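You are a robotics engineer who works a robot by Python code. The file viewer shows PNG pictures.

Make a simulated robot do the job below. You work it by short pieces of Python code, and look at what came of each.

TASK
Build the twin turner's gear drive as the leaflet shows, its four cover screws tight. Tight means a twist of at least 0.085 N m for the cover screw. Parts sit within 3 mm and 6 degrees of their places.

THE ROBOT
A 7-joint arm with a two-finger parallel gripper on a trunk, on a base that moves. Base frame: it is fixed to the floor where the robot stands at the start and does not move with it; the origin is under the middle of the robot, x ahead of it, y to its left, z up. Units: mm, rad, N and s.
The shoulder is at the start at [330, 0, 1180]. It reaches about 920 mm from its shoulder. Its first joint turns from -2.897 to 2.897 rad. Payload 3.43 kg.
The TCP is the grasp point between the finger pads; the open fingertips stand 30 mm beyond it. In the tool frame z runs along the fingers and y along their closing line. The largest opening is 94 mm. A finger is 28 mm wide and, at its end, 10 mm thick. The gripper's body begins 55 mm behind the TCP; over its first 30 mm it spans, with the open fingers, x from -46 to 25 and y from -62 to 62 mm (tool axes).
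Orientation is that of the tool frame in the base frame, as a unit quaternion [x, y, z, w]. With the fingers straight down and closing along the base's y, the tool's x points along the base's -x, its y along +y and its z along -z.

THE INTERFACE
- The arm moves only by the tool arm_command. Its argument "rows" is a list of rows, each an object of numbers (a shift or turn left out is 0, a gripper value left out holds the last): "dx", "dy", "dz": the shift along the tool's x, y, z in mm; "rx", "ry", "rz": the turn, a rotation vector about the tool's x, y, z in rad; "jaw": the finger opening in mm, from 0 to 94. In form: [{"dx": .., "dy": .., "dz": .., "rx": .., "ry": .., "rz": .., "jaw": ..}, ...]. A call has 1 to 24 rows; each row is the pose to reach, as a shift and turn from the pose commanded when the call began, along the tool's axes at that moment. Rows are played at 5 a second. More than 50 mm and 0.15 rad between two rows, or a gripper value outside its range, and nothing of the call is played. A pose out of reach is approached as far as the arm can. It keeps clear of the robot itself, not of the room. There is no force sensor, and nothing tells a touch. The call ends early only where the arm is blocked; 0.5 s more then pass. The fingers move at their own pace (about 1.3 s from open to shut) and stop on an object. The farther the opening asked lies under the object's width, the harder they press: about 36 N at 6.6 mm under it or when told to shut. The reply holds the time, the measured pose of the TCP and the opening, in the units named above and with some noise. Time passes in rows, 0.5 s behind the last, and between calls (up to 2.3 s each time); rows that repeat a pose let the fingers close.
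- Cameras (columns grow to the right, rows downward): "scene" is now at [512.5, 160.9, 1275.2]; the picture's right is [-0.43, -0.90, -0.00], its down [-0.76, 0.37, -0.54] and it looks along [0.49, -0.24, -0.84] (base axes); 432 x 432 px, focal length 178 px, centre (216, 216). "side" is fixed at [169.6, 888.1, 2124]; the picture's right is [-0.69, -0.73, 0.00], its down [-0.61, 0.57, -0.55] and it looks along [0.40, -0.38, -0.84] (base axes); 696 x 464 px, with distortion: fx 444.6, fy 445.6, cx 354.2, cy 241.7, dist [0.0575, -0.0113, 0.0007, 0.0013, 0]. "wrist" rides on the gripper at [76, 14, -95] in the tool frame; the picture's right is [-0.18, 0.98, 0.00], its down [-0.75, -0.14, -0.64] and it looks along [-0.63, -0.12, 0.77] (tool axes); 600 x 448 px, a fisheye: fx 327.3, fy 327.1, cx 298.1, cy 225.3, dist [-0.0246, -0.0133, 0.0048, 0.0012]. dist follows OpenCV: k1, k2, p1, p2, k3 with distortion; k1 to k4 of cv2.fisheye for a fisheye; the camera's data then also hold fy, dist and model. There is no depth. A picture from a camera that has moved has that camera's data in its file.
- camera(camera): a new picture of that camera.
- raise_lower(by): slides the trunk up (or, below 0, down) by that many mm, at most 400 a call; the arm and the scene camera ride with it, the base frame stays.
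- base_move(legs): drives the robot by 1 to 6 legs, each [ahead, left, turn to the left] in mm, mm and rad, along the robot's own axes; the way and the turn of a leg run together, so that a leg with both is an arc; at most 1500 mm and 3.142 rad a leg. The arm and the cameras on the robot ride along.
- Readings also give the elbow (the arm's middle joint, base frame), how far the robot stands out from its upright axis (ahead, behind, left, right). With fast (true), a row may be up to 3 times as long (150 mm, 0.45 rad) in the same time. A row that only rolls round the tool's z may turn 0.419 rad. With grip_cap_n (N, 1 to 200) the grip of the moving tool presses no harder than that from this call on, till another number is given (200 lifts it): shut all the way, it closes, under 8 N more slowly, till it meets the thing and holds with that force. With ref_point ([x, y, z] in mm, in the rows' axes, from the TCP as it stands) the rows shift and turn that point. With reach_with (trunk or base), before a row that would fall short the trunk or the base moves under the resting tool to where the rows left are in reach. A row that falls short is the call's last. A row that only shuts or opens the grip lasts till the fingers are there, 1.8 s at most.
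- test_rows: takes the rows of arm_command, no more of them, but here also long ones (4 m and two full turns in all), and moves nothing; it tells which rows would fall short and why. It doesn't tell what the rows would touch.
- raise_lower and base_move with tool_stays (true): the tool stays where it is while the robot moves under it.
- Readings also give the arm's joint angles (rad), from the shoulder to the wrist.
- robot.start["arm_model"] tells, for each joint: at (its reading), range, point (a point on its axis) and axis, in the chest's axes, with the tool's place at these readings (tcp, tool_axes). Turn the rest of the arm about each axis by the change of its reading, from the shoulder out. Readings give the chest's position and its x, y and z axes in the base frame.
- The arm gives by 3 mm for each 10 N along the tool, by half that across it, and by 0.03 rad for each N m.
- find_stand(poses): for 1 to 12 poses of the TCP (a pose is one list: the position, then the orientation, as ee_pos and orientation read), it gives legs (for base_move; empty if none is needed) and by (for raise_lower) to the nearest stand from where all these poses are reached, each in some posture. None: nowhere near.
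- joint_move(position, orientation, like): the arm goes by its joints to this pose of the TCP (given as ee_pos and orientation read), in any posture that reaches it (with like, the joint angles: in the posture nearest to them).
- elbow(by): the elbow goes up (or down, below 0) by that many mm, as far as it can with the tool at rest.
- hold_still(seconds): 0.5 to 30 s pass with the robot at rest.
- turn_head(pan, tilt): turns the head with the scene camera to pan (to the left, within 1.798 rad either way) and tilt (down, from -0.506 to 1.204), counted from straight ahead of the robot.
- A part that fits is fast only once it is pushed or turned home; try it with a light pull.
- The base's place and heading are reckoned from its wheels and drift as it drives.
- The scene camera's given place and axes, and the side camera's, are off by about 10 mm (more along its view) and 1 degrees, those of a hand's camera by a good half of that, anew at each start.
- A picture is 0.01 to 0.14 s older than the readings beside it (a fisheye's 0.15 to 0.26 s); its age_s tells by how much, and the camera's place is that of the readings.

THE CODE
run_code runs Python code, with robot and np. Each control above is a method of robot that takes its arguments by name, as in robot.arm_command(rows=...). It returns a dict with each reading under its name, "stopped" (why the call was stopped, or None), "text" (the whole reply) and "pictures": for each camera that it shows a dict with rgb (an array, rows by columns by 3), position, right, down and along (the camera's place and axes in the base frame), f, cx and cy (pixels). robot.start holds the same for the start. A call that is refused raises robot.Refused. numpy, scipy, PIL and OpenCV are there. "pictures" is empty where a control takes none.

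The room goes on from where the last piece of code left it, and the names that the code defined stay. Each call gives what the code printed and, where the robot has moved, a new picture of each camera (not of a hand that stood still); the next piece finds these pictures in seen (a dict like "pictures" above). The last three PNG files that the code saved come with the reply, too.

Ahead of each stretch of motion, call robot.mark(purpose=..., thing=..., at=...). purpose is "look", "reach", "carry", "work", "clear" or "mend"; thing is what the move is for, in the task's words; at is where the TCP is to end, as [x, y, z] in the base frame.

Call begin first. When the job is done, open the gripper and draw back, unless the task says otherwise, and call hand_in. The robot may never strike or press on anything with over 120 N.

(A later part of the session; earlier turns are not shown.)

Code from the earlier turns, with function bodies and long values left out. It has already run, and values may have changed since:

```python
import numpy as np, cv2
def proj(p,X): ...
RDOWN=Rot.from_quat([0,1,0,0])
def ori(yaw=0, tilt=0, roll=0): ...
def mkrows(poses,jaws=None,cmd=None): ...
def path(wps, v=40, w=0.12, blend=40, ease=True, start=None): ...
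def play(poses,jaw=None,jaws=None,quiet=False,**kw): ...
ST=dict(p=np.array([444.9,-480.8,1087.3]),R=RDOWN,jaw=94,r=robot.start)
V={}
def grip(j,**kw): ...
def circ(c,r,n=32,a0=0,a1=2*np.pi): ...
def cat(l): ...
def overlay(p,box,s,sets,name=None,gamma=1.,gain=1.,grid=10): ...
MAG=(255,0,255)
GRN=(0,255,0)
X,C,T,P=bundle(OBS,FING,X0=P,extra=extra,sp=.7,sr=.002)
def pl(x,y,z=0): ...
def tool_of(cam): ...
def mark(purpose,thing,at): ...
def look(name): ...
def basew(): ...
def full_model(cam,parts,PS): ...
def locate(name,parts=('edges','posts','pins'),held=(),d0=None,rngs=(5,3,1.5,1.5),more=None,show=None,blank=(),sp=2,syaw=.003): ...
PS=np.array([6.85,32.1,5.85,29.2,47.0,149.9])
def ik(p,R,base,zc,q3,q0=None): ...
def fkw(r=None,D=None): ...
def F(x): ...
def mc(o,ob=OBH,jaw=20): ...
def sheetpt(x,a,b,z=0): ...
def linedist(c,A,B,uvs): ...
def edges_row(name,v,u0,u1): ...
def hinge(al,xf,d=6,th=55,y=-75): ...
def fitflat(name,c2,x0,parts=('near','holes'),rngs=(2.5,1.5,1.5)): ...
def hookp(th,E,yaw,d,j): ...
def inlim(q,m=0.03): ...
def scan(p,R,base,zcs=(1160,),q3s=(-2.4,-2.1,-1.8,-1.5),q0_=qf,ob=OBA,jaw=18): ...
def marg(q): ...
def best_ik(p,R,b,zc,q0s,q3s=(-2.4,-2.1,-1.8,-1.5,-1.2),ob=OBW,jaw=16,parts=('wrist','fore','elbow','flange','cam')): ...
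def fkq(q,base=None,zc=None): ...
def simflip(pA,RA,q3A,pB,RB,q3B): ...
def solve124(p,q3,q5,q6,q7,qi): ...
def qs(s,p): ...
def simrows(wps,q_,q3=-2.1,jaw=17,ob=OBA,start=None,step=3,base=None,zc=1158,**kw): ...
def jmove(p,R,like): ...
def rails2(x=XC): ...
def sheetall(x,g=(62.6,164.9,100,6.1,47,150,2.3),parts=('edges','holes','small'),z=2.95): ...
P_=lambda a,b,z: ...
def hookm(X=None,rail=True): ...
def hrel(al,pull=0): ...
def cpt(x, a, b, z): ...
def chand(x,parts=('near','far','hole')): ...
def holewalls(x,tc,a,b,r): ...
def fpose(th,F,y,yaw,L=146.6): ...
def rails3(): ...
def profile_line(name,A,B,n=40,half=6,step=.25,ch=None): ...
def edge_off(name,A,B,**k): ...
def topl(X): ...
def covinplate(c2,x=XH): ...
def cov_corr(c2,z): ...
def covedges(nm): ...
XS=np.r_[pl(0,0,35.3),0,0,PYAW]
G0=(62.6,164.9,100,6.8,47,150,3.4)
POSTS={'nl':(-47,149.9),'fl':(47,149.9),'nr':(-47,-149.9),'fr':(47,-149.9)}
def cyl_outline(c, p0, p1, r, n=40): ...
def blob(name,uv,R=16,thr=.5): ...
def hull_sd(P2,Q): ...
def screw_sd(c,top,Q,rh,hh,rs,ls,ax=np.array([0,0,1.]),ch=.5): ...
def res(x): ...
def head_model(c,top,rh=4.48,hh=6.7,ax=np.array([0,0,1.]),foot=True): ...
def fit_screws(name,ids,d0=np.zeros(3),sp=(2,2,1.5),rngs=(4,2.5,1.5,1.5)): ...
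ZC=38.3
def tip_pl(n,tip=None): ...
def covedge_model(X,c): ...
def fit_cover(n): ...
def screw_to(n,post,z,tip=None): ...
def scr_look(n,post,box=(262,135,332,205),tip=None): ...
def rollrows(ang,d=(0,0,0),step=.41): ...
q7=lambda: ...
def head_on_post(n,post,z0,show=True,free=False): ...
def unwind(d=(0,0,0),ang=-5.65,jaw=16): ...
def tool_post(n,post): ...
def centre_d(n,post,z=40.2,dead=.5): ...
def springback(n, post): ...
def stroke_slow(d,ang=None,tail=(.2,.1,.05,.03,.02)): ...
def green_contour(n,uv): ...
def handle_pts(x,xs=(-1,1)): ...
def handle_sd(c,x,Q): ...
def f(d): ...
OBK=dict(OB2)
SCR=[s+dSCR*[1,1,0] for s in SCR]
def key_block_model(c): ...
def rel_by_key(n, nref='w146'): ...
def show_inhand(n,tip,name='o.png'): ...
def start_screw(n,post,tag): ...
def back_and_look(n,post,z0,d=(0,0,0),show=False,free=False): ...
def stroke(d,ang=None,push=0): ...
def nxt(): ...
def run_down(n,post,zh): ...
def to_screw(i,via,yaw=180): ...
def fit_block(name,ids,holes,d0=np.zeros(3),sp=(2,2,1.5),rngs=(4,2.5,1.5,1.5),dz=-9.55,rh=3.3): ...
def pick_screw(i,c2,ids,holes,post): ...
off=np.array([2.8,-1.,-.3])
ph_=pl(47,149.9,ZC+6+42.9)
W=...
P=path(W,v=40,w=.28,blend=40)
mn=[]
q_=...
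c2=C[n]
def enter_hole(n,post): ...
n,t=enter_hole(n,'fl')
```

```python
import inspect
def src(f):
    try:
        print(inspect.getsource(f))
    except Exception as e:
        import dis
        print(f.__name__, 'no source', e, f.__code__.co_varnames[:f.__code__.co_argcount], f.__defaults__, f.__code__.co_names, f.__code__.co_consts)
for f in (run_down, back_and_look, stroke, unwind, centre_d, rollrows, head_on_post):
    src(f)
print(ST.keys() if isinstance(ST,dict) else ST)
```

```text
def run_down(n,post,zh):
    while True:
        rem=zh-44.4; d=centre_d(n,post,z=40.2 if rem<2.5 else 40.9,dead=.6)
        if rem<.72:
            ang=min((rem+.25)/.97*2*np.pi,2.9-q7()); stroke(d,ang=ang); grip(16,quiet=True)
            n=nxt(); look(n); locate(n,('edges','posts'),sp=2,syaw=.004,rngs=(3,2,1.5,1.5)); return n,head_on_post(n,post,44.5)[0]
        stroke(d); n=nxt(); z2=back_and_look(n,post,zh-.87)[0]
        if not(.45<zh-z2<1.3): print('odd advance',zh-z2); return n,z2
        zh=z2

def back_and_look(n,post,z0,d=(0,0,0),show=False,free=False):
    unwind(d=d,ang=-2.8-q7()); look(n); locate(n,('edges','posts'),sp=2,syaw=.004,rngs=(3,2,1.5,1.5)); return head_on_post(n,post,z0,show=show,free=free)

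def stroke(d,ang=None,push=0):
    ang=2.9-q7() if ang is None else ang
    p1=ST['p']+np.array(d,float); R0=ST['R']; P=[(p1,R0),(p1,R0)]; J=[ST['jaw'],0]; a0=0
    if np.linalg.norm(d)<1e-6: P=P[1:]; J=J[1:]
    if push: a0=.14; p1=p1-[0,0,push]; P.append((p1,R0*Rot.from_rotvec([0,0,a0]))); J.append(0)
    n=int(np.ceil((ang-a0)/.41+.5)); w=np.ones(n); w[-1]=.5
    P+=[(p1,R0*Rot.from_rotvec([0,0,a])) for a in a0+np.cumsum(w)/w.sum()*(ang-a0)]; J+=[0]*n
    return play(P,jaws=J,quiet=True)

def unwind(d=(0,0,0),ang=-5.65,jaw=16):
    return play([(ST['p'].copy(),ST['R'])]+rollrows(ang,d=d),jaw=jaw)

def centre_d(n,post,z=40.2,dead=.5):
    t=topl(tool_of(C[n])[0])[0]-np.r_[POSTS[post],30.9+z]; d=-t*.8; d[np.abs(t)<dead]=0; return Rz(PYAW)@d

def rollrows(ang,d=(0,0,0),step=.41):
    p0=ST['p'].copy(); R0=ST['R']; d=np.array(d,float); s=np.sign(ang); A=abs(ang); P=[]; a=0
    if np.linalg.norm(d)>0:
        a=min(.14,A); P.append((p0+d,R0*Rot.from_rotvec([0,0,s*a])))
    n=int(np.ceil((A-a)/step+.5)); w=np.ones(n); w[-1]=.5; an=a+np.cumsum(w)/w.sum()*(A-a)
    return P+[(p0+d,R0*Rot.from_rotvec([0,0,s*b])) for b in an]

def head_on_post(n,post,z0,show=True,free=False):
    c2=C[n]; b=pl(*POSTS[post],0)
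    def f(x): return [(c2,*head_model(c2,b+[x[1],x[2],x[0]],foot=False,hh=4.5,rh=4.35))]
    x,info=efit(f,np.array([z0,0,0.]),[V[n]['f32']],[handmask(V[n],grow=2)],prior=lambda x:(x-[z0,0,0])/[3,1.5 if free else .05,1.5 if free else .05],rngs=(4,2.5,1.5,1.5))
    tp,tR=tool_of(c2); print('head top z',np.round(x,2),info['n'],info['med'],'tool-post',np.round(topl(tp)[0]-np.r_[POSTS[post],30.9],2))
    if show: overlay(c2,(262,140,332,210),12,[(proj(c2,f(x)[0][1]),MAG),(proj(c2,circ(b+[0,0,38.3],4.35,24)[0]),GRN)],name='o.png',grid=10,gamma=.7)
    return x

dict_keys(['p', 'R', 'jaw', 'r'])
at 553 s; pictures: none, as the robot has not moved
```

```python
mark('work','cover screw',fkw())
n=nxt(); x=back_and_look(n,'fl',48.7,d=(0,0,1),show=True,free=True); print(n,x,q7())
```

```text
t 557.9 ee [787.44 163.16 934.9 ] ee-cmd [ 2.07  0.48 -1.47] rot [0.0, 0.0, 0.003] jaw 15.8 q [-0.05, 1.58, -1.64, 1.04, -1.52, 1.51, -2.8] 
 t 558.4 ee [787.15 163.37 935.  ] ee-cmd [ 1.78  0.69 -1.37] rot [-0.001, 0.002, 0.001] jaw 15.8 q [-0.05, 1.58, -1.64, 1.04, -1.52, 1.51, -2.8] 
w165 located: shift [ 0.61 -0.9   0.5 ] [0.0023, -0.0013, -0.0002] n [79] med [0.16] sd [0.28 0.26 0.16] tool-cmd [ 1.87 -1.33 -0.4 ]
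head top z [52.26 -2.   -1.67] [25] [0.07] tool-post [-0.97 -0.07 43.37]
w165 [52.26 -2.   -1.67] -2.801
at 558 s; pictures: scene, wrist, side, o.png
```

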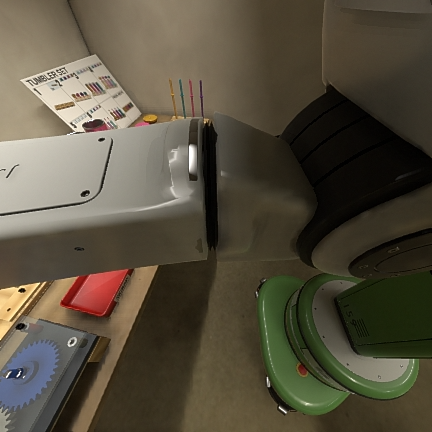

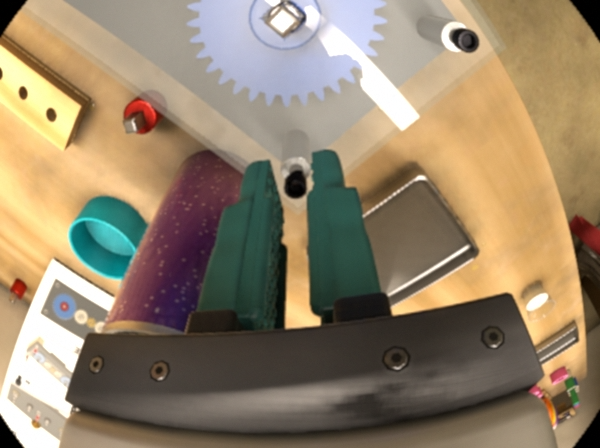

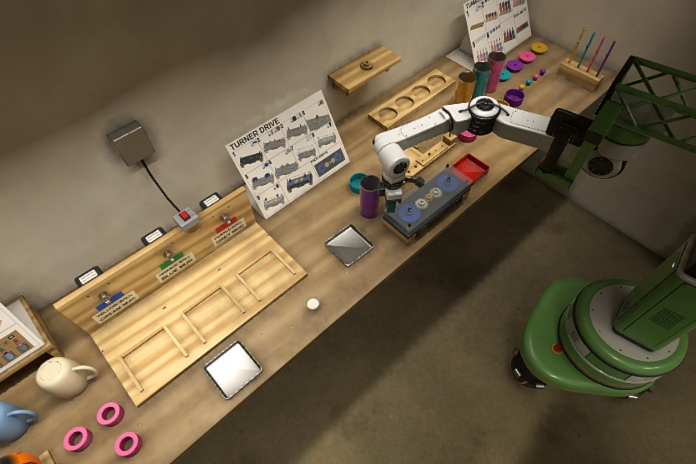

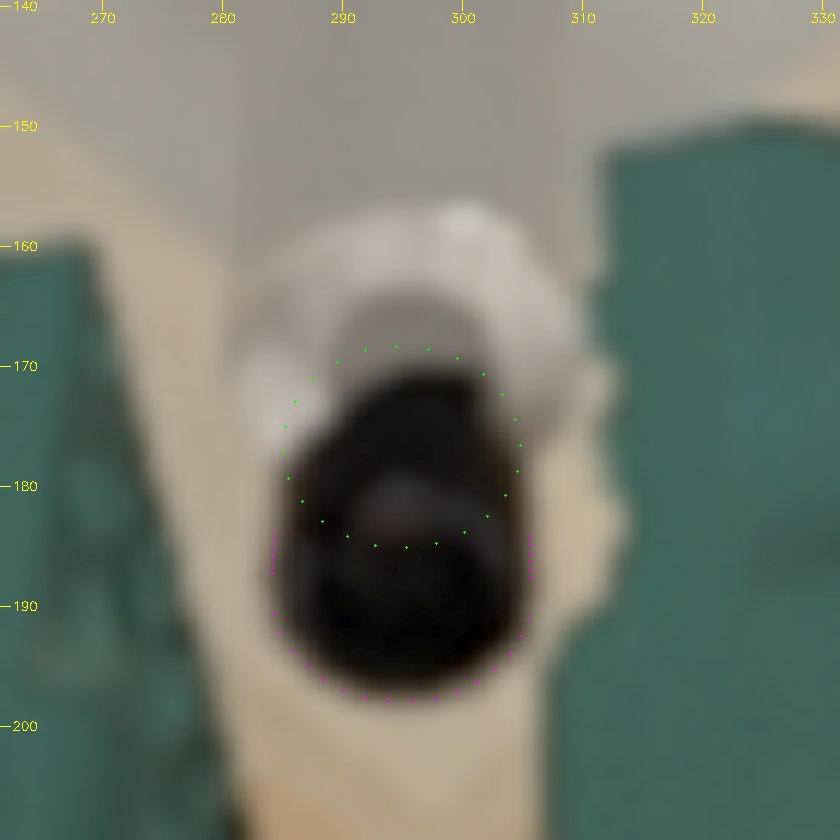

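```python
x=head_on_post('w165','fl',48.7,show=False)
print([k for k in V.keys() if k.startswith('w1') and k>='w134'])
from PIL import Image
def tiles(names,box=(270,145,325,205),s=6,g=.6,name='t.png',cols=5):
    T=[]
    for k in names:
        im=V[k]['f32'][box[1]:box[3],box[0]:box[2]]; im=(np.clip(im/255,0,1)**g*255).astype(np.uint8)
        im=cv2.resize(im,None,fx=s,fy=s,interpolation=cv2.INTER_CUBIC); cv2.putText(im,k,(3,15),0,.55,(255,0,0),1); T.append(im)
    while len(T)%cols: T.append(T[0]*0)
    Image.fromarray(np.vstack([np.hstack(T[i:i+cols]) for i in range(0,len(T),cols)])).save(name)
tiles(['w140','w141','w142','w143','w152','w153','w154','w155','w164b','w165'] if 'w164b' in V else [],s=5)
```

```text
head top z [48.64 -0.01  0.01] [26] [0.13] tool-post [-0.97 -0.07 43.37]
['w14', 'w15', 'w16', 'w17', 'w18', 'w19', 'w134', 'w135', 'w136', 'w137', 'w138', 'w139', 'w140', 'w141a', 'w141b', 'w142', 'w143a', 'w143b', 'w144', 'w145a', 'w145b', 'w146', 'w147', 'w148', 'w149', 'w150', 'w151a', 'w151b', 'w152', 'w153', 'w154', 'w155', 'w156', 'w157', 'w158', 'w159', 'w160', 'w161', 'w162', 'w163', 'w164a', 'w164b', 'w165']
Traceback (most recent call last):
  File "code292", line 11, in <module>
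    tiles(['w140','w141','w142','w143','w152','w153','w154','w155','w164b','w165'] if 'w164b' in V else [],s=5)
    ~~~~~^^^^^^^^^^^^^^^^^^^^^^^^^^^^^^^^^^^^^^^^^^^^^^^^^^^^^^^^^^^^^^^^^^^^^^^^^^^^^^^^^^^^^^^^^^^^^^^^^^^^^^
  File "code292", line 7, in tiles
    im=V[k]['f32'][box[1]:box[3],box[0]:box[2]]; im=(np.clip(im/255,0,1)**g*255).astype(np.uint8)
       ~^^^
KeyError: 'w141'
at 558 s; pictures: none, as the robot has not moved
```

```python
tiles(['w151a','w151b','w152','w153','w154','w155','w156','w164a','w164b','w165'],s=5)
```

```text
at 558 s; pictures: t.png
```

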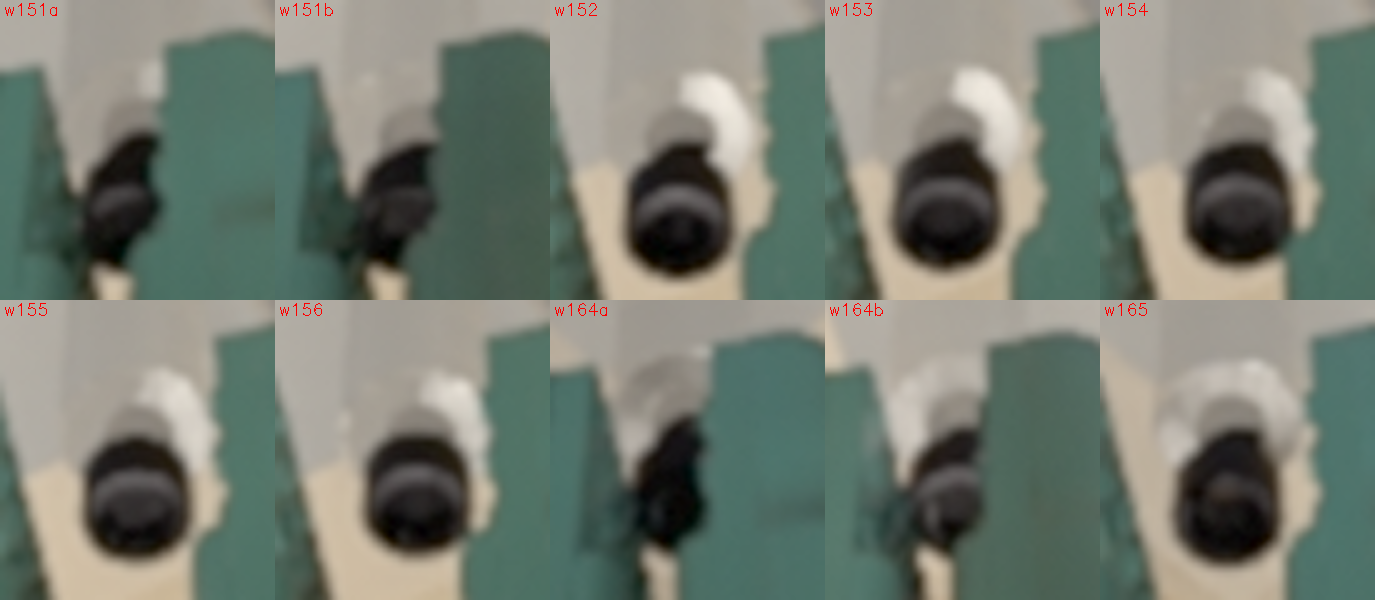

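```python
zh=48.64; n='w165'
for i in range(3):
    d=centre_d(n,'fl',z=40.9,dead=.6); stroke(d); n=nxt(); z2=back_and_look(n,'fl',zh-.87)[0]
    print('advance',zh-z2)
    if not(.3<zh-z2<1.4): break
    zh=z2
```

```text
t 566.8 ee [789.26 161.55 933.7 ] ee-cmd [ 3.1  -1.11 -0.69] rot [0.0, 0.004, 0.0] jaw 16.1 q [-0.05, 1.6, -1.64, 1.03, -1.51, 1.53, -2.8] 
 t 567.3 ee [789.36 161.55 933.2 ] ee-cmd [ 3.2  -1.12 -1.19] rot [0.0, 0.004, 0.0] jaw 16.1 q [-0.05, 1.6, -1.64, 1.03, -1.51, 1.53, -2.8] 
w166 located: shift [-0.23  0.14  0.9 ] [0.0017, -0.0013, 0.0029] n [82] med [0.17] sd [0.29 0.26 0.17] tool-cmd [ 2.86 -1.52 -0.06]
head top z [47.6  -0.05  0.05] [24] [0.12] tool-post [ 0.8  -0.25 41.73]
advance 1.0443578157055242
 t 575.7 ee [789.07 163.57 933.1 ] ee-cmd [ 3.56  0.89 -0.63] rot [0.003, 0.004, 0.002] jaw 16.5 q [-0.05, 1.6, -1.64, 1.04, -1.51, 1.53, -2.8] 
 t 576.2 ee [789.07 163.67 932.7 ] ee-cmd [ 3.56  0.99 -1.03] rot [0.003, 0.004, 0.002] jaw 16.5 q [-0.05, 1.6, -1.64, 1.04, -1.51, 1.53, -2.8] 
w167 located: shift [ 0.21 -1.32 -0.18] [0.0015, -0.0018, 0.0012] n [81] med [0.16] sd [0.28 0.25 0.16] tool-cmd [ 2.82 -1.46 -0.47]
head top z [46.81 -0.03  0.03] [24] [0.13] tool-post [ 0.12 -0.19 40.65]
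advance 0.785003464638983
 t 584.4 ee [787.12 162.78 932.6 ] ee-cmd [ 1.61  0.1  -1.13] rot [0.005, 0.003, 0.004] jaw 15.3 q [-0.05, 1.61, -1.64, 1.04, -1.5, 1.53, -2.8] 
 t 584.9 ee [787.33 162.86 932.3 ] ee-cmd [ 1.82  0.19 -1.43] rot [0.001, 0.003, -0.001] jaw 15.3 q [-0.05, 1.61, -1.64, 1.04, -1.5, 1.53, -2.8] 
w168 located: shift [ 0.55 -0.34  0.91] [0.0016, -0.001, 0.0005] n [74] med [0.14] sd [0.29 0.26 0.16] tool-cmd [ 1.76 -1.17  0.12]
head top z [45.9 -0.  -0. ] [26] [0.39] tool-post [-0.95  0.08 41.24]
advance 0.9060213489980526
at 585 s; pictures: scene, wrist, side
```

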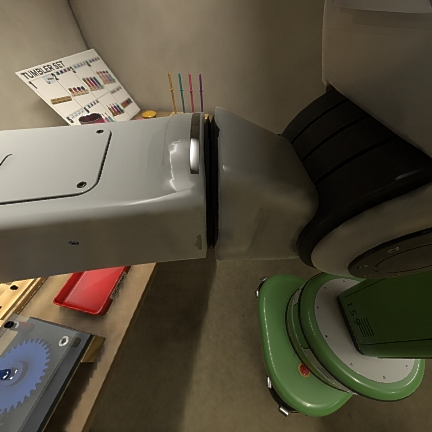

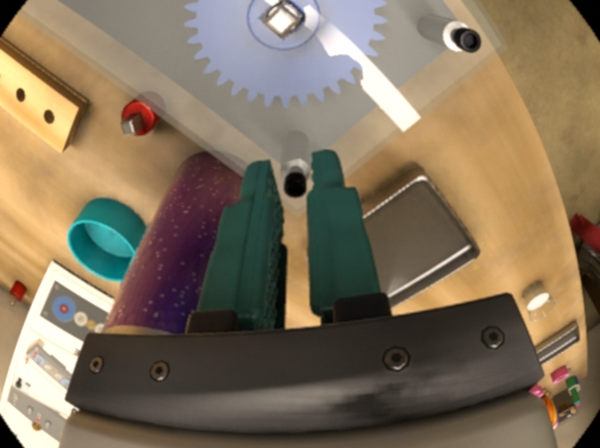

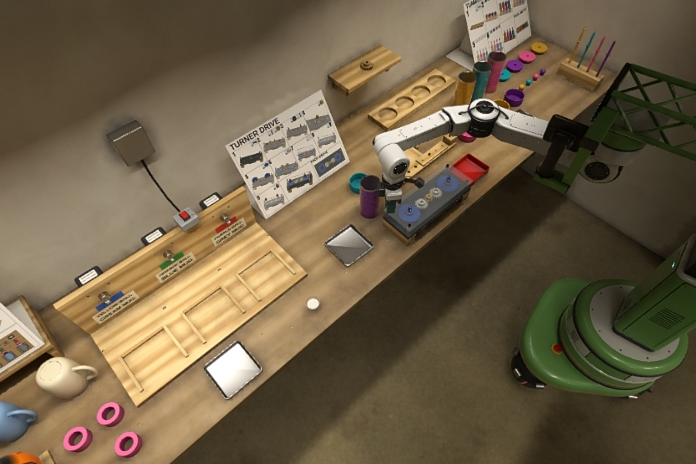

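```python
zh=45.9
d=centre_d(n,'fl',z=40.2,dead=.6); d[:2]*=.6; stroke(d); n=nxt(); z2=back_and_look(n,'fl',zh-.87,show=True)[0]; print(zh-z2)
```

```text
t 593.0 ee [787.73 162.84 932.2 ] ee-cmd [ 1.76  0.17 -0.7 ] rot [0.002, 0.005, 0.003] jaw 15.7 q [-0.05, 1.61, -1.63, 1.03, -1.5, 1.54, -2.8] 
 t 593.5 ee [787.82 162.74 932.3 ] ee-cmd [ 1.86  0.07 -0.6 ] rot [0.002, 0.005, -0.002] jaw 15.7 q [-0.05, 1.61, -1.63, 1.03, -1.5, 1.54, -2.8] 
w169 located: shift [ 0.17 -0.68  0.52] [0.0021, -0.0014, 0.0001] n [79] med [0.17] sd [0.26 0.24 0.14] tool-cmd [ 2.46 -1.3  -0.57]
head top z [44.96 -0.01  0.01] [24] [0.09] tool-post [ 0.21 -0.03 39.72]
0.9404834101538881
at 594 s; pictures: scene, wrist, side, o.png
```

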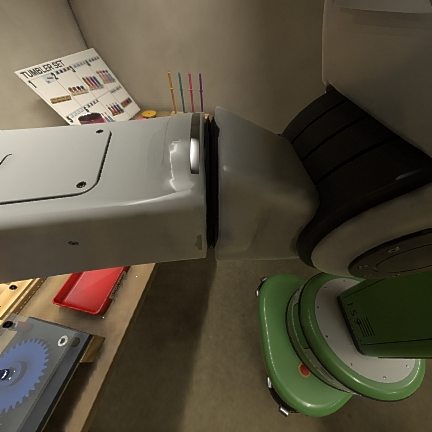

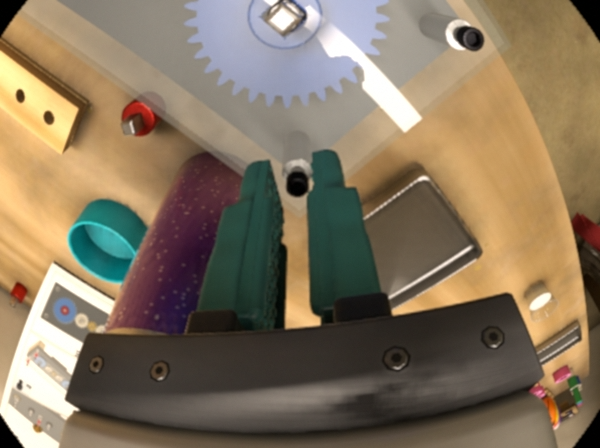

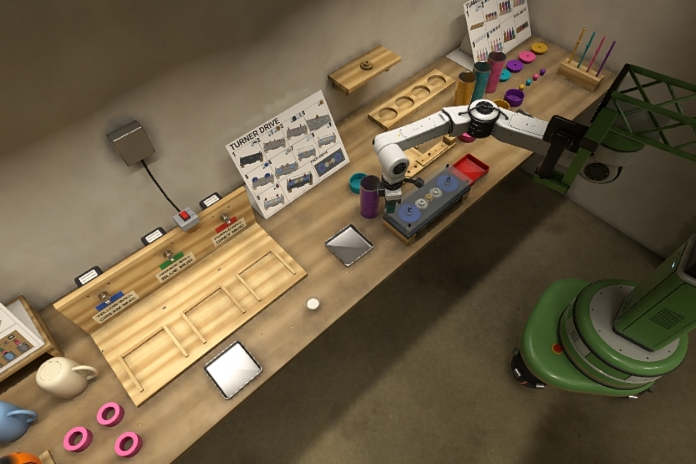

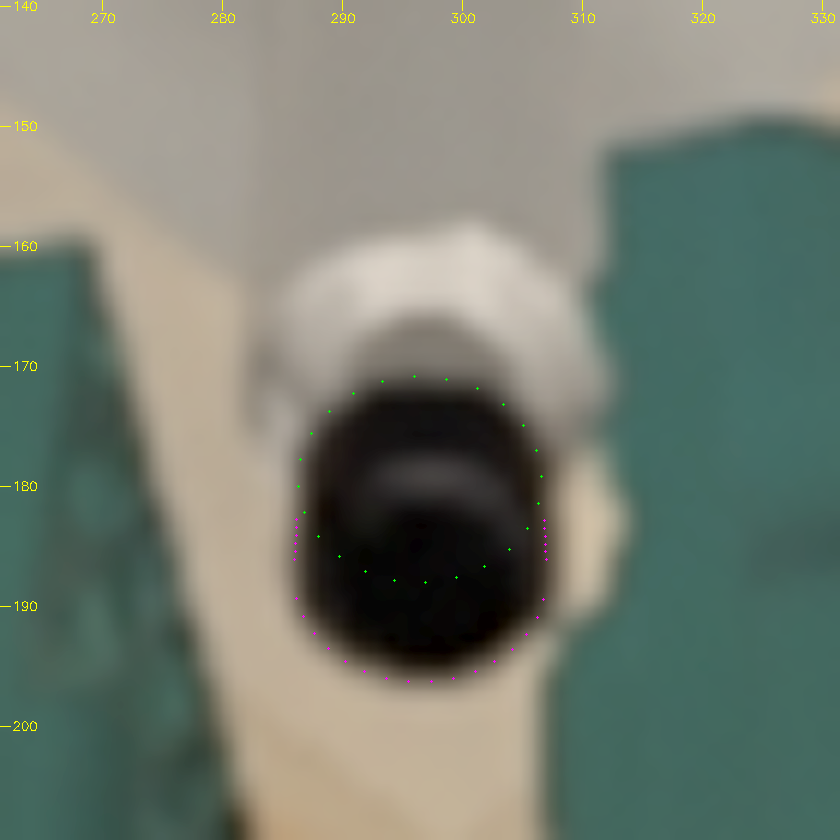

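```python
stroke((0,0,.3),ang=4.3); grip(16)
n=nxt(); look(n); locate(n,('edges','posts'),sp=2,syaw=.004,rngs=(3,2,1.5,1.5)); print(head_on_post(n,'fl',44.6,show=True), q7())
print(SCR, ST['p'], ST['R'].as_rotvec())
```

```text
t 597.7 ee [789.16 163.46 932.2 ] ee-cmd [ 3.2   0.79 -1.  ] rot [0.006, -0.001, -0.005] jaw 15.8 q [-0.05, 1.67, -1.73, 1.04, -1.4, 1.48, 1.5] 
 t 598.2 ee [789.06 163.47 932.2 ] ee-cmd [ 3.1  0.8 -1. ] rot [0.006, -0.001, -0.003] jaw 15.8 q [-0.05, 1.67, -1.73, 1.04, -1.4, 1.48, 1.5] 
w170 located: shift [-0.51 -0.2   0.93] [0.0011, 0.0007, 0.0013] n [79] med [0.16] sd [0.18 0.32 0.43] tool-cmd [ 3.6  -0.98  0.42]
head top z [44.8   0.04  0.07] [22] [0.17] tool-post [ 1.35  0.3  41.02]
[44.8   0.04  0.07] 1.501
[array([ 908.64, -153.56,  835.95]), array([ 908.52, -192.24,  835.95]), array([ 908.37, -230.85,  835.95]), array([ 908.1 , -269.8 ,  835.95])] [785.96 162.67 933.2 ] [ 3.12 -0.36  0.  ]
at 598 s; pictures: scene, wrist, side, o.png
```

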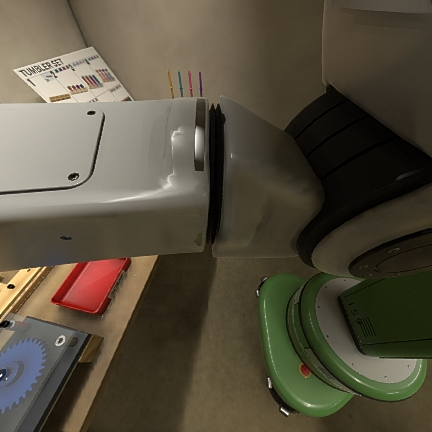

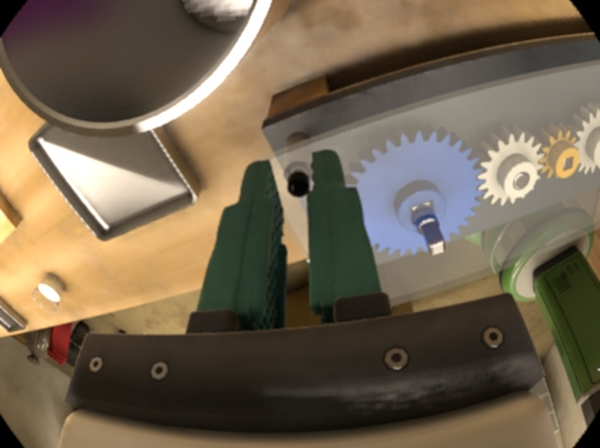

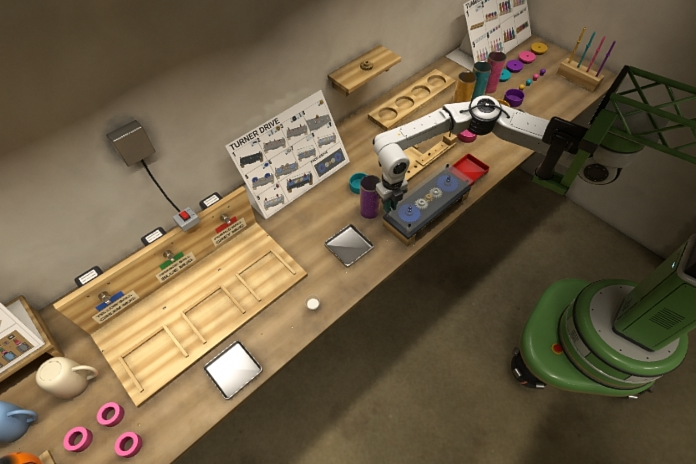

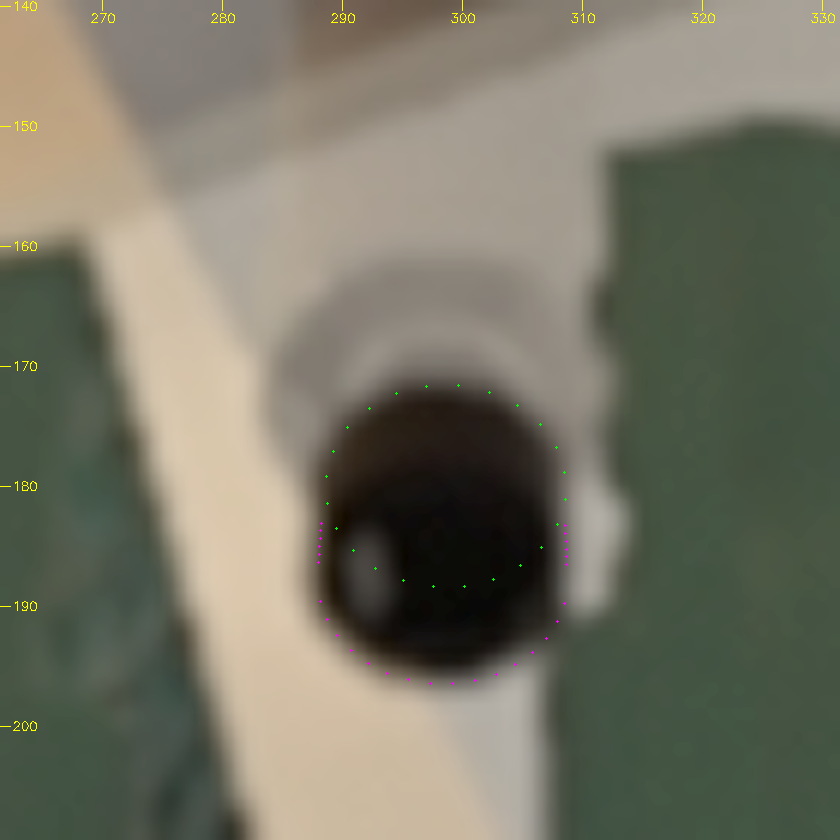

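```python
yw=np.degrees(np.arctan2(*(ST['R']*RDOWN.inv()).as_matrix()[[1,0],0])); print(yw)
n=to_screw(1,[(np.array([797,70,966.]),ori(170)),(np.array([865,-100,950.]),ori(177))],yaw=180); print(n)
if n: c2=fit_block(n,(1,),(0,2,3),d0=np.array([-1,.5,-.5])); print(tool_of(c2)[0]-SCR[1]); overlay(c2,(150,90,450,240),4,[(proj(c2,cat([head_model(c2,SCR[1])]+[circ(SCR[i]+[0,0,-9.55],3.3,24) for i in (0,2,3)])[0]),MAG)],name='o.png',grid=20,gamma=.7)
```

```text
166.85733121179825
13 every row is in reach
 t 601.1 ee [ 909.19 -191.76  876.2 ] ee-cmd [ 2.97 -0.82 -2.25] rot [0.004, 0.006, 0.0] jaw 15.8 q [0.73, 1.61, -1.76, 1.36, -1.48, 1.39, 0.81] 
 t 601.6 ee [ 909.1  -191.56  876.3 ] ee-cmd [ 2.88 -0.62 -2.15] rot [0.004, 0.004, 0.0] jaw 15.8 q [0.73, 1.61, -1.76, 1.36, -1.49, 1.39, 0.81] 
w171
shift [-1.22  0.32 -0.23] [110] [0.29] [0.07 0.03 0.12]
[ 0.54  0.04 40.27]
at 602 s; pictures: scene, wrist, side, o.png
```

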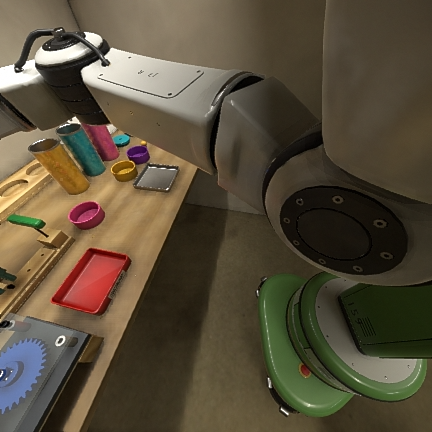

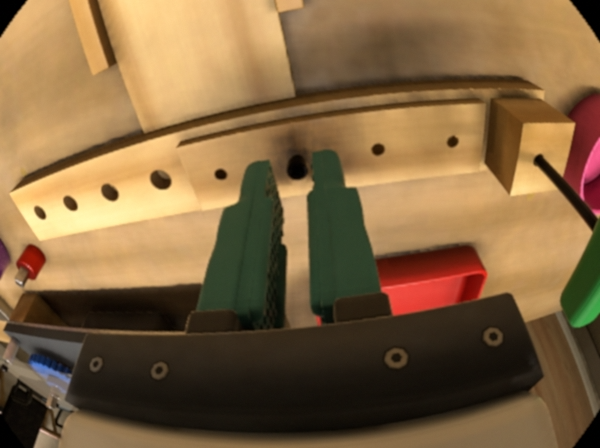

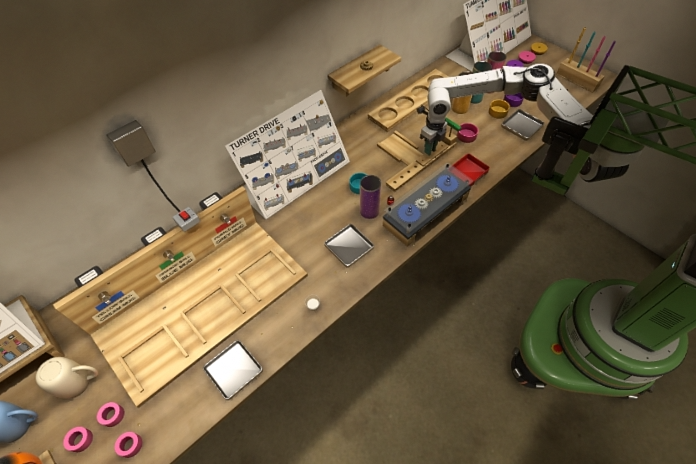

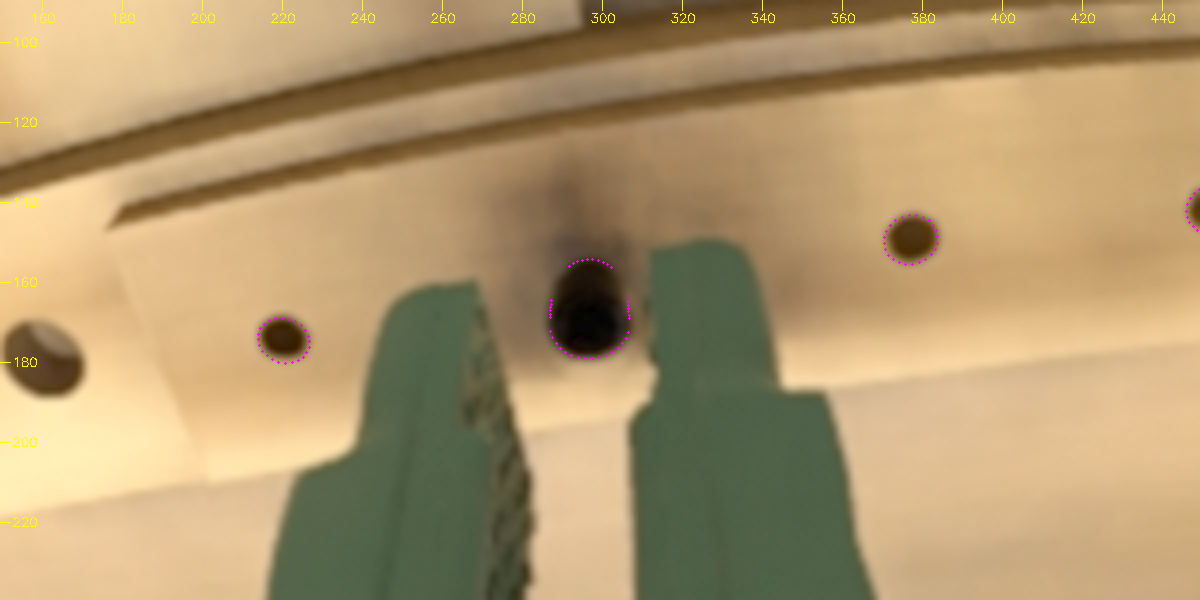

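```python
n,e=pick_screw(1,c2,(),(0,2,3),'nr'); print(n,e,ST['r']['grip_width'])
```

```text
t 603.2 ee [ 909.83 -191.    862.  ] ee-cmd [ 4.15 -0.02 -1.79] rot [0.004, 0.004, 0.0] jaw 7.8 q [0.73, 1.59, -1.78, 1.36, -1.5, 1.37, 0.81] 
 t 603.7 ee [ 909.83 -191.    862.  ] ee-cmd [ 4.15 -0.02 -1.79] rot [0.004, 0.004, 0.0] jaw 7.8 q [0.73, 1.59, -1.78, 1.36, -1.5, 1.37, 0.81] 
shift [-2.12  0.22  0.81] [72] [0.47] [0.07 0.04 0.11]
head top in tool [-0.06 -0.29 27.23]
 t 605.1 ee [ 908.66 -190.43  916.1 ] ee-cmd [ 2.98  0.55 -2.69] rot [0.004, 0.004, 0.0] jaw 7.8 q [0.74, 1.67, -1.73, 1.38, -1.44, 1.44, 0.81] 
 t 605.6 ee [ 908.65 -190.53  915.7 ] ee-cmd [ 2.97  0.45 -3.09] rot [0.004, 0.004, 0.0] jaw 7.8 q [0.74, 1.67, -1.73, 1.38, -1.44, 1.44, 0.81] 
w173 [-0.06 -0.29 27.23] 7.8
at 606 s; pictures: scene, wrist, side, o.png
```

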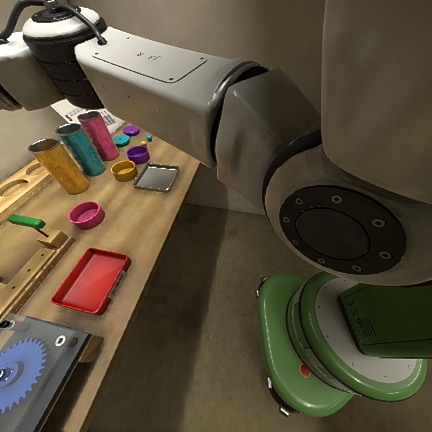

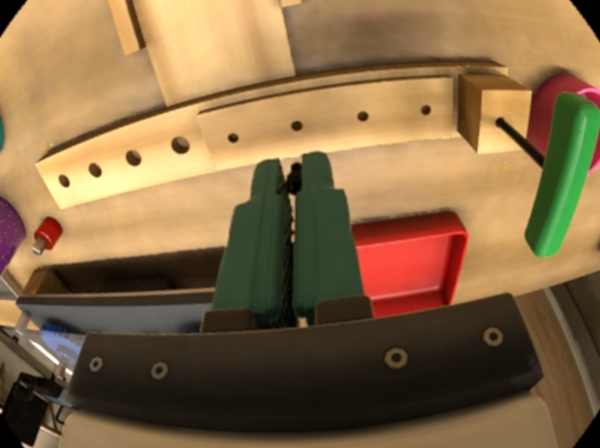

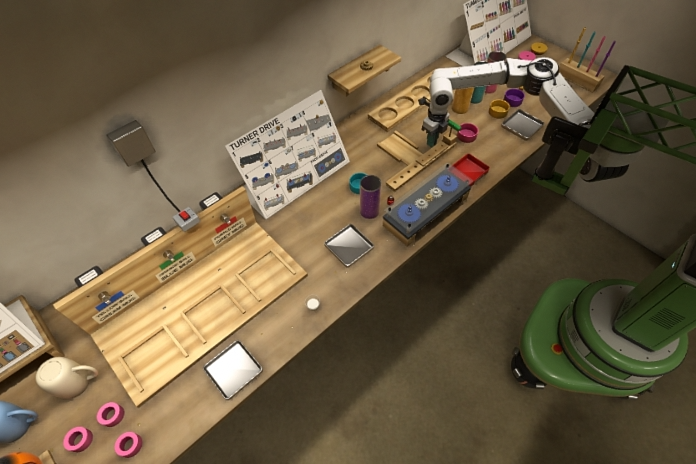

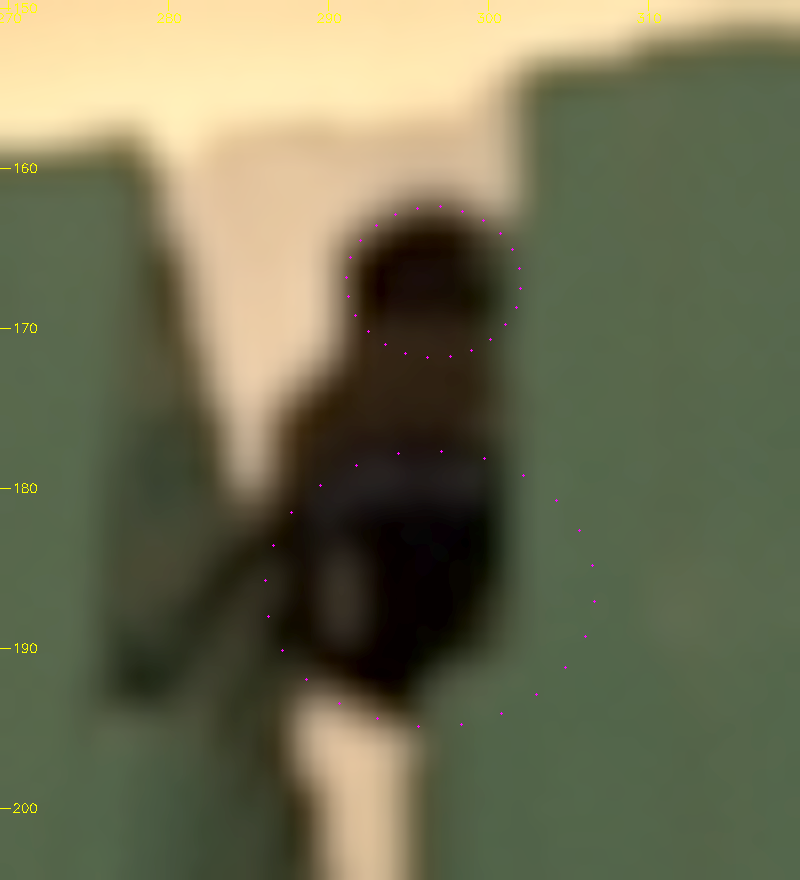

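```python
TIP=np.array([-.06,-.2,43.4]); off=np.array([2.6,-1.1,-.5])
tg=pl(-47,-149.9,ZC+6+TIP[2]); mark('carry','cover screw',pl(-47,-149.9,31+TIP[2]))
W=[(np.array([890,-185,962.]),ori(215)),(np.array([820,-165,975.]),ori(290)),(np.array([740,-150,975.]),ori(365)),(tg+[3,-1,14]-off,ori(420)),(tg-off,ori(427))]
P=path(W,v=42,w=.28,blend=25); print(len(P)); print(np.round([p for p,R in P],0).tolist())
print(robot.test_rows(rows=mkrows(P[:24]))['text'])
```

```text
18
[[901.0, -189.0, 930.0], [894.0, -186.0, 949.0], [882.0, -183.0, 961.0], [870.0, -179.0, 966.0], [855.0, -175.0, 969.0], [840.0, -171.0, 971.0], [825.0, -167.0, 973.0], [809.0, -163.0, 975.0], [792.0, -160.0, 975.0], [776.0, -157.0, 975.0], [759.0, -153.0, 975.0], [742.0, -150.0, 974.0], [727.0, -147.0, 972.0], [713.0, -143.0, 969.0], [698.0, -139.0, 966.0], [690.0, -137.0, 960.0], [687.0, -136.0, 951.0], [687.0, -136.0, 950.0]]
would fall short: row 12, 13, 14, 15, 16, 17, 18 (row 12: the arm would meet the robot's body; short by 3.0 mm and 1.239 rad; another posture of the arm reaches the last pose; with reach_with the robot looks for a place from which the rows are in reach)
at 606 s; pictures: scene, wrist, side
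```

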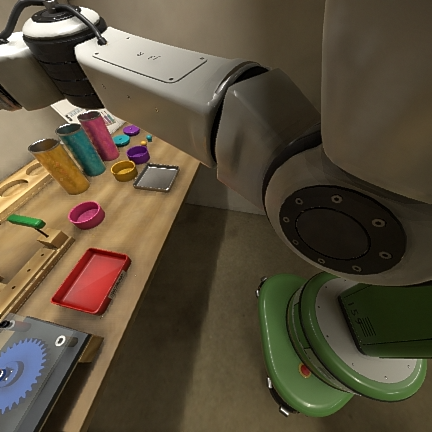

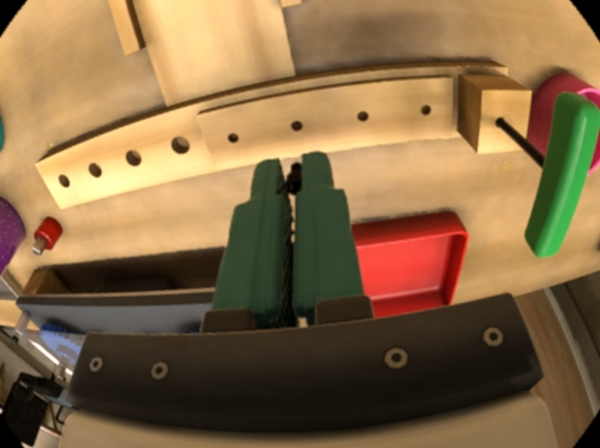

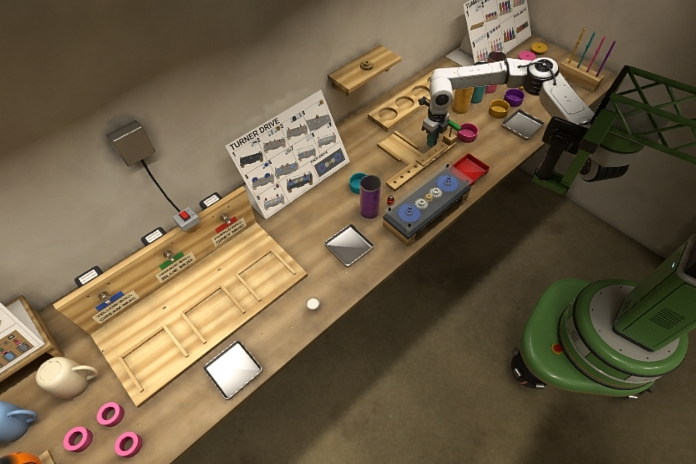

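```python
for yf in (200,250,300,330,355):
    W2=[(p,ori(180+(yf-180)*s)) for (p,R),s in zip(W,(.14,.45,.75,.97,1))]+[(tg-off-[0,0,18],ori(yf))]
    P2=path(W2,v=42,w=.28,blend=25); print(yf,len(P2),robot.test_rows(rows=mkrows(P2[:24]))['text'])
print(basew())
```

```text
200 10 every row is in reach
250 10 every row is in reach
300 11 every row is in reach
330 13 every row is in reach
355 14 every row is in reach
[  43.9  -349.06    0.19]
at 606 s; pictures: scene, wrist, side
```

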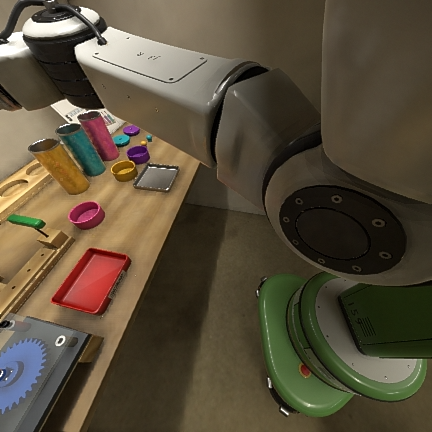

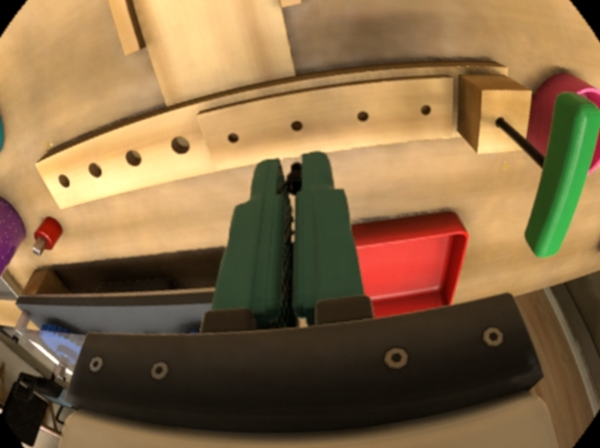

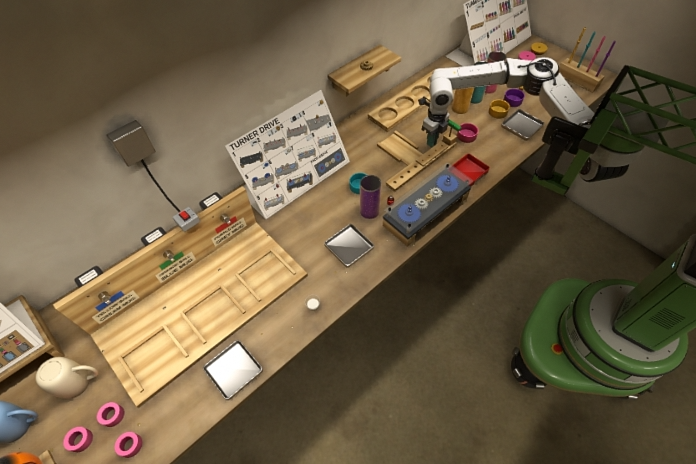

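```python
play(P,jaw=0,fast=True); n=nxt(); t=scr_look(n,'nr'); print(n,q7())
```

```text
t 609.6 ee [ 688.86 -135.82  947.2 ] ee-cmd [ 1.8  0.  -2.7] rot [0.003, 0.007, 0.002] jaw 7.8 q [0.8, 1.56, -1.53, 2.11, -1.55, 1.61, -2.81] 
 t 610.1 ee [ 688.95 -135.93  947.3 ] ee-cmd [ 1.89 -0.1  -2.6 ] rot [0.001, 0.006, -0.002] jaw 7.8 q [0.8, 1.56, -1.53, 2.11, -1.55, 1.61, -2.81] 
w174 located: shift [-0.73 -0.54  0.11] [-0.0003, -0.0005, 0.0031] n [103] med [0.12] sd [0.28 0.32 0.31] tool-cmd [ 1.25 -1.86 -2.18]
tip-post [-1.24 -0.64 42.62] rot [0.0037, 0.0026, 0.0014]
w174 -2.806
at 610 s; pictures: scene, wrist, side, o.png
```

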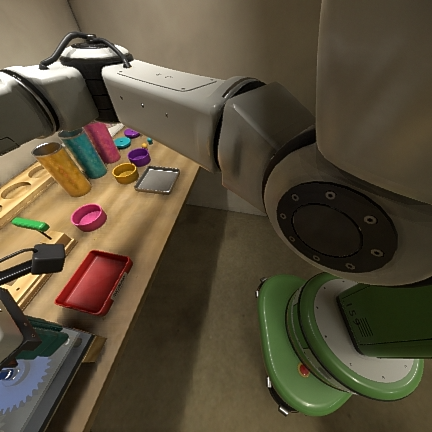

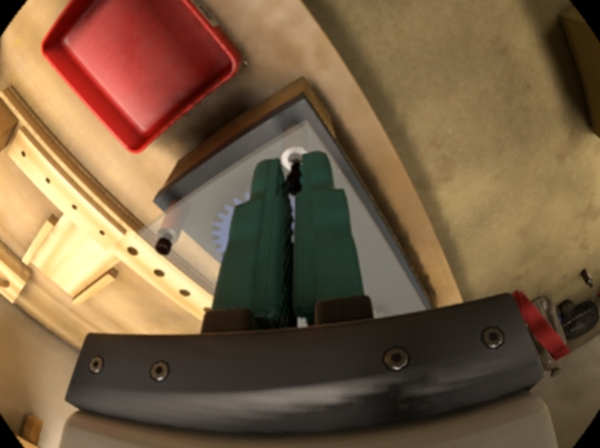

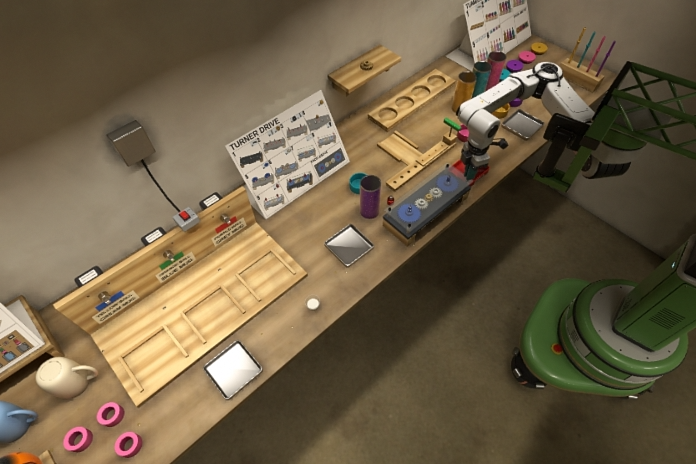

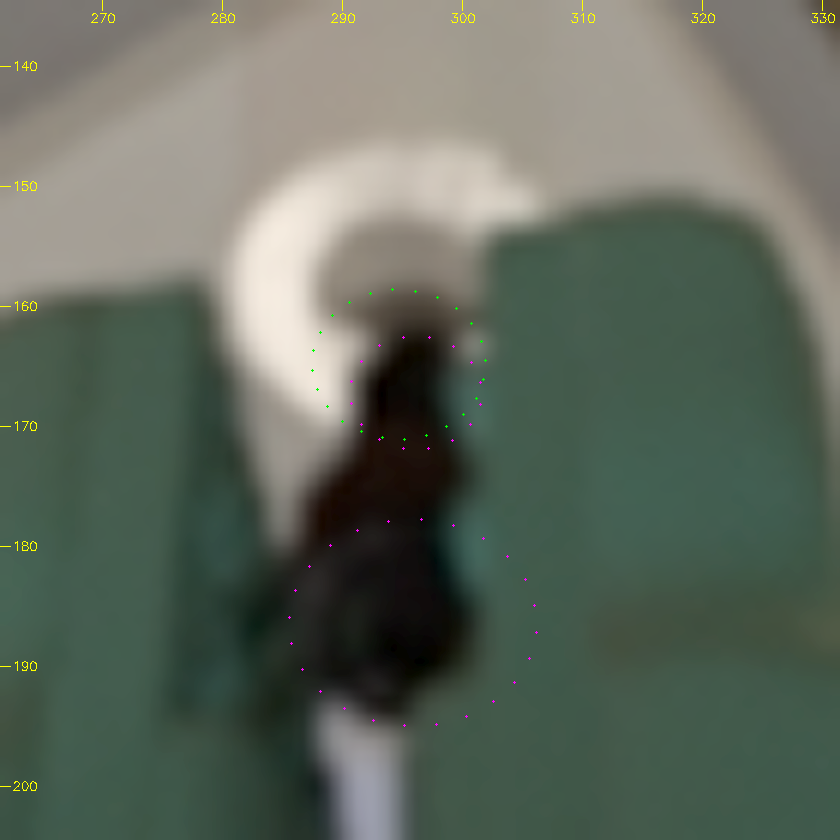

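```python
n,t=enter_hole(n,'nr'); print(n,t)
```

```text
t 611.5 ee [ 691.3  -135.16  941.1 ] ee-cmd [ 3.28 -0.21 -1.98] rot [0.004, 0.005, -0.002] jaw 7.8 q [0.79, 1.56, -1.54, 2.1, -1.57, 1.6, -2.81] 
w175 located: shift [0.05 0.25 0.56] [-0.0001, -0.0004, 0.0006] n [98] med [0.11] sd [0.27 0.31 0.3 ] tool-cmd [ 2.62 -0.97 -1.41]
tip-post [ 1.05  1.09 36.57] rot [0.002, 0.0028, 0.0009]
w175 [ -45.95 -148.81   36.57]
at 612 s; pictures: scene, wrist, side, o.png
```

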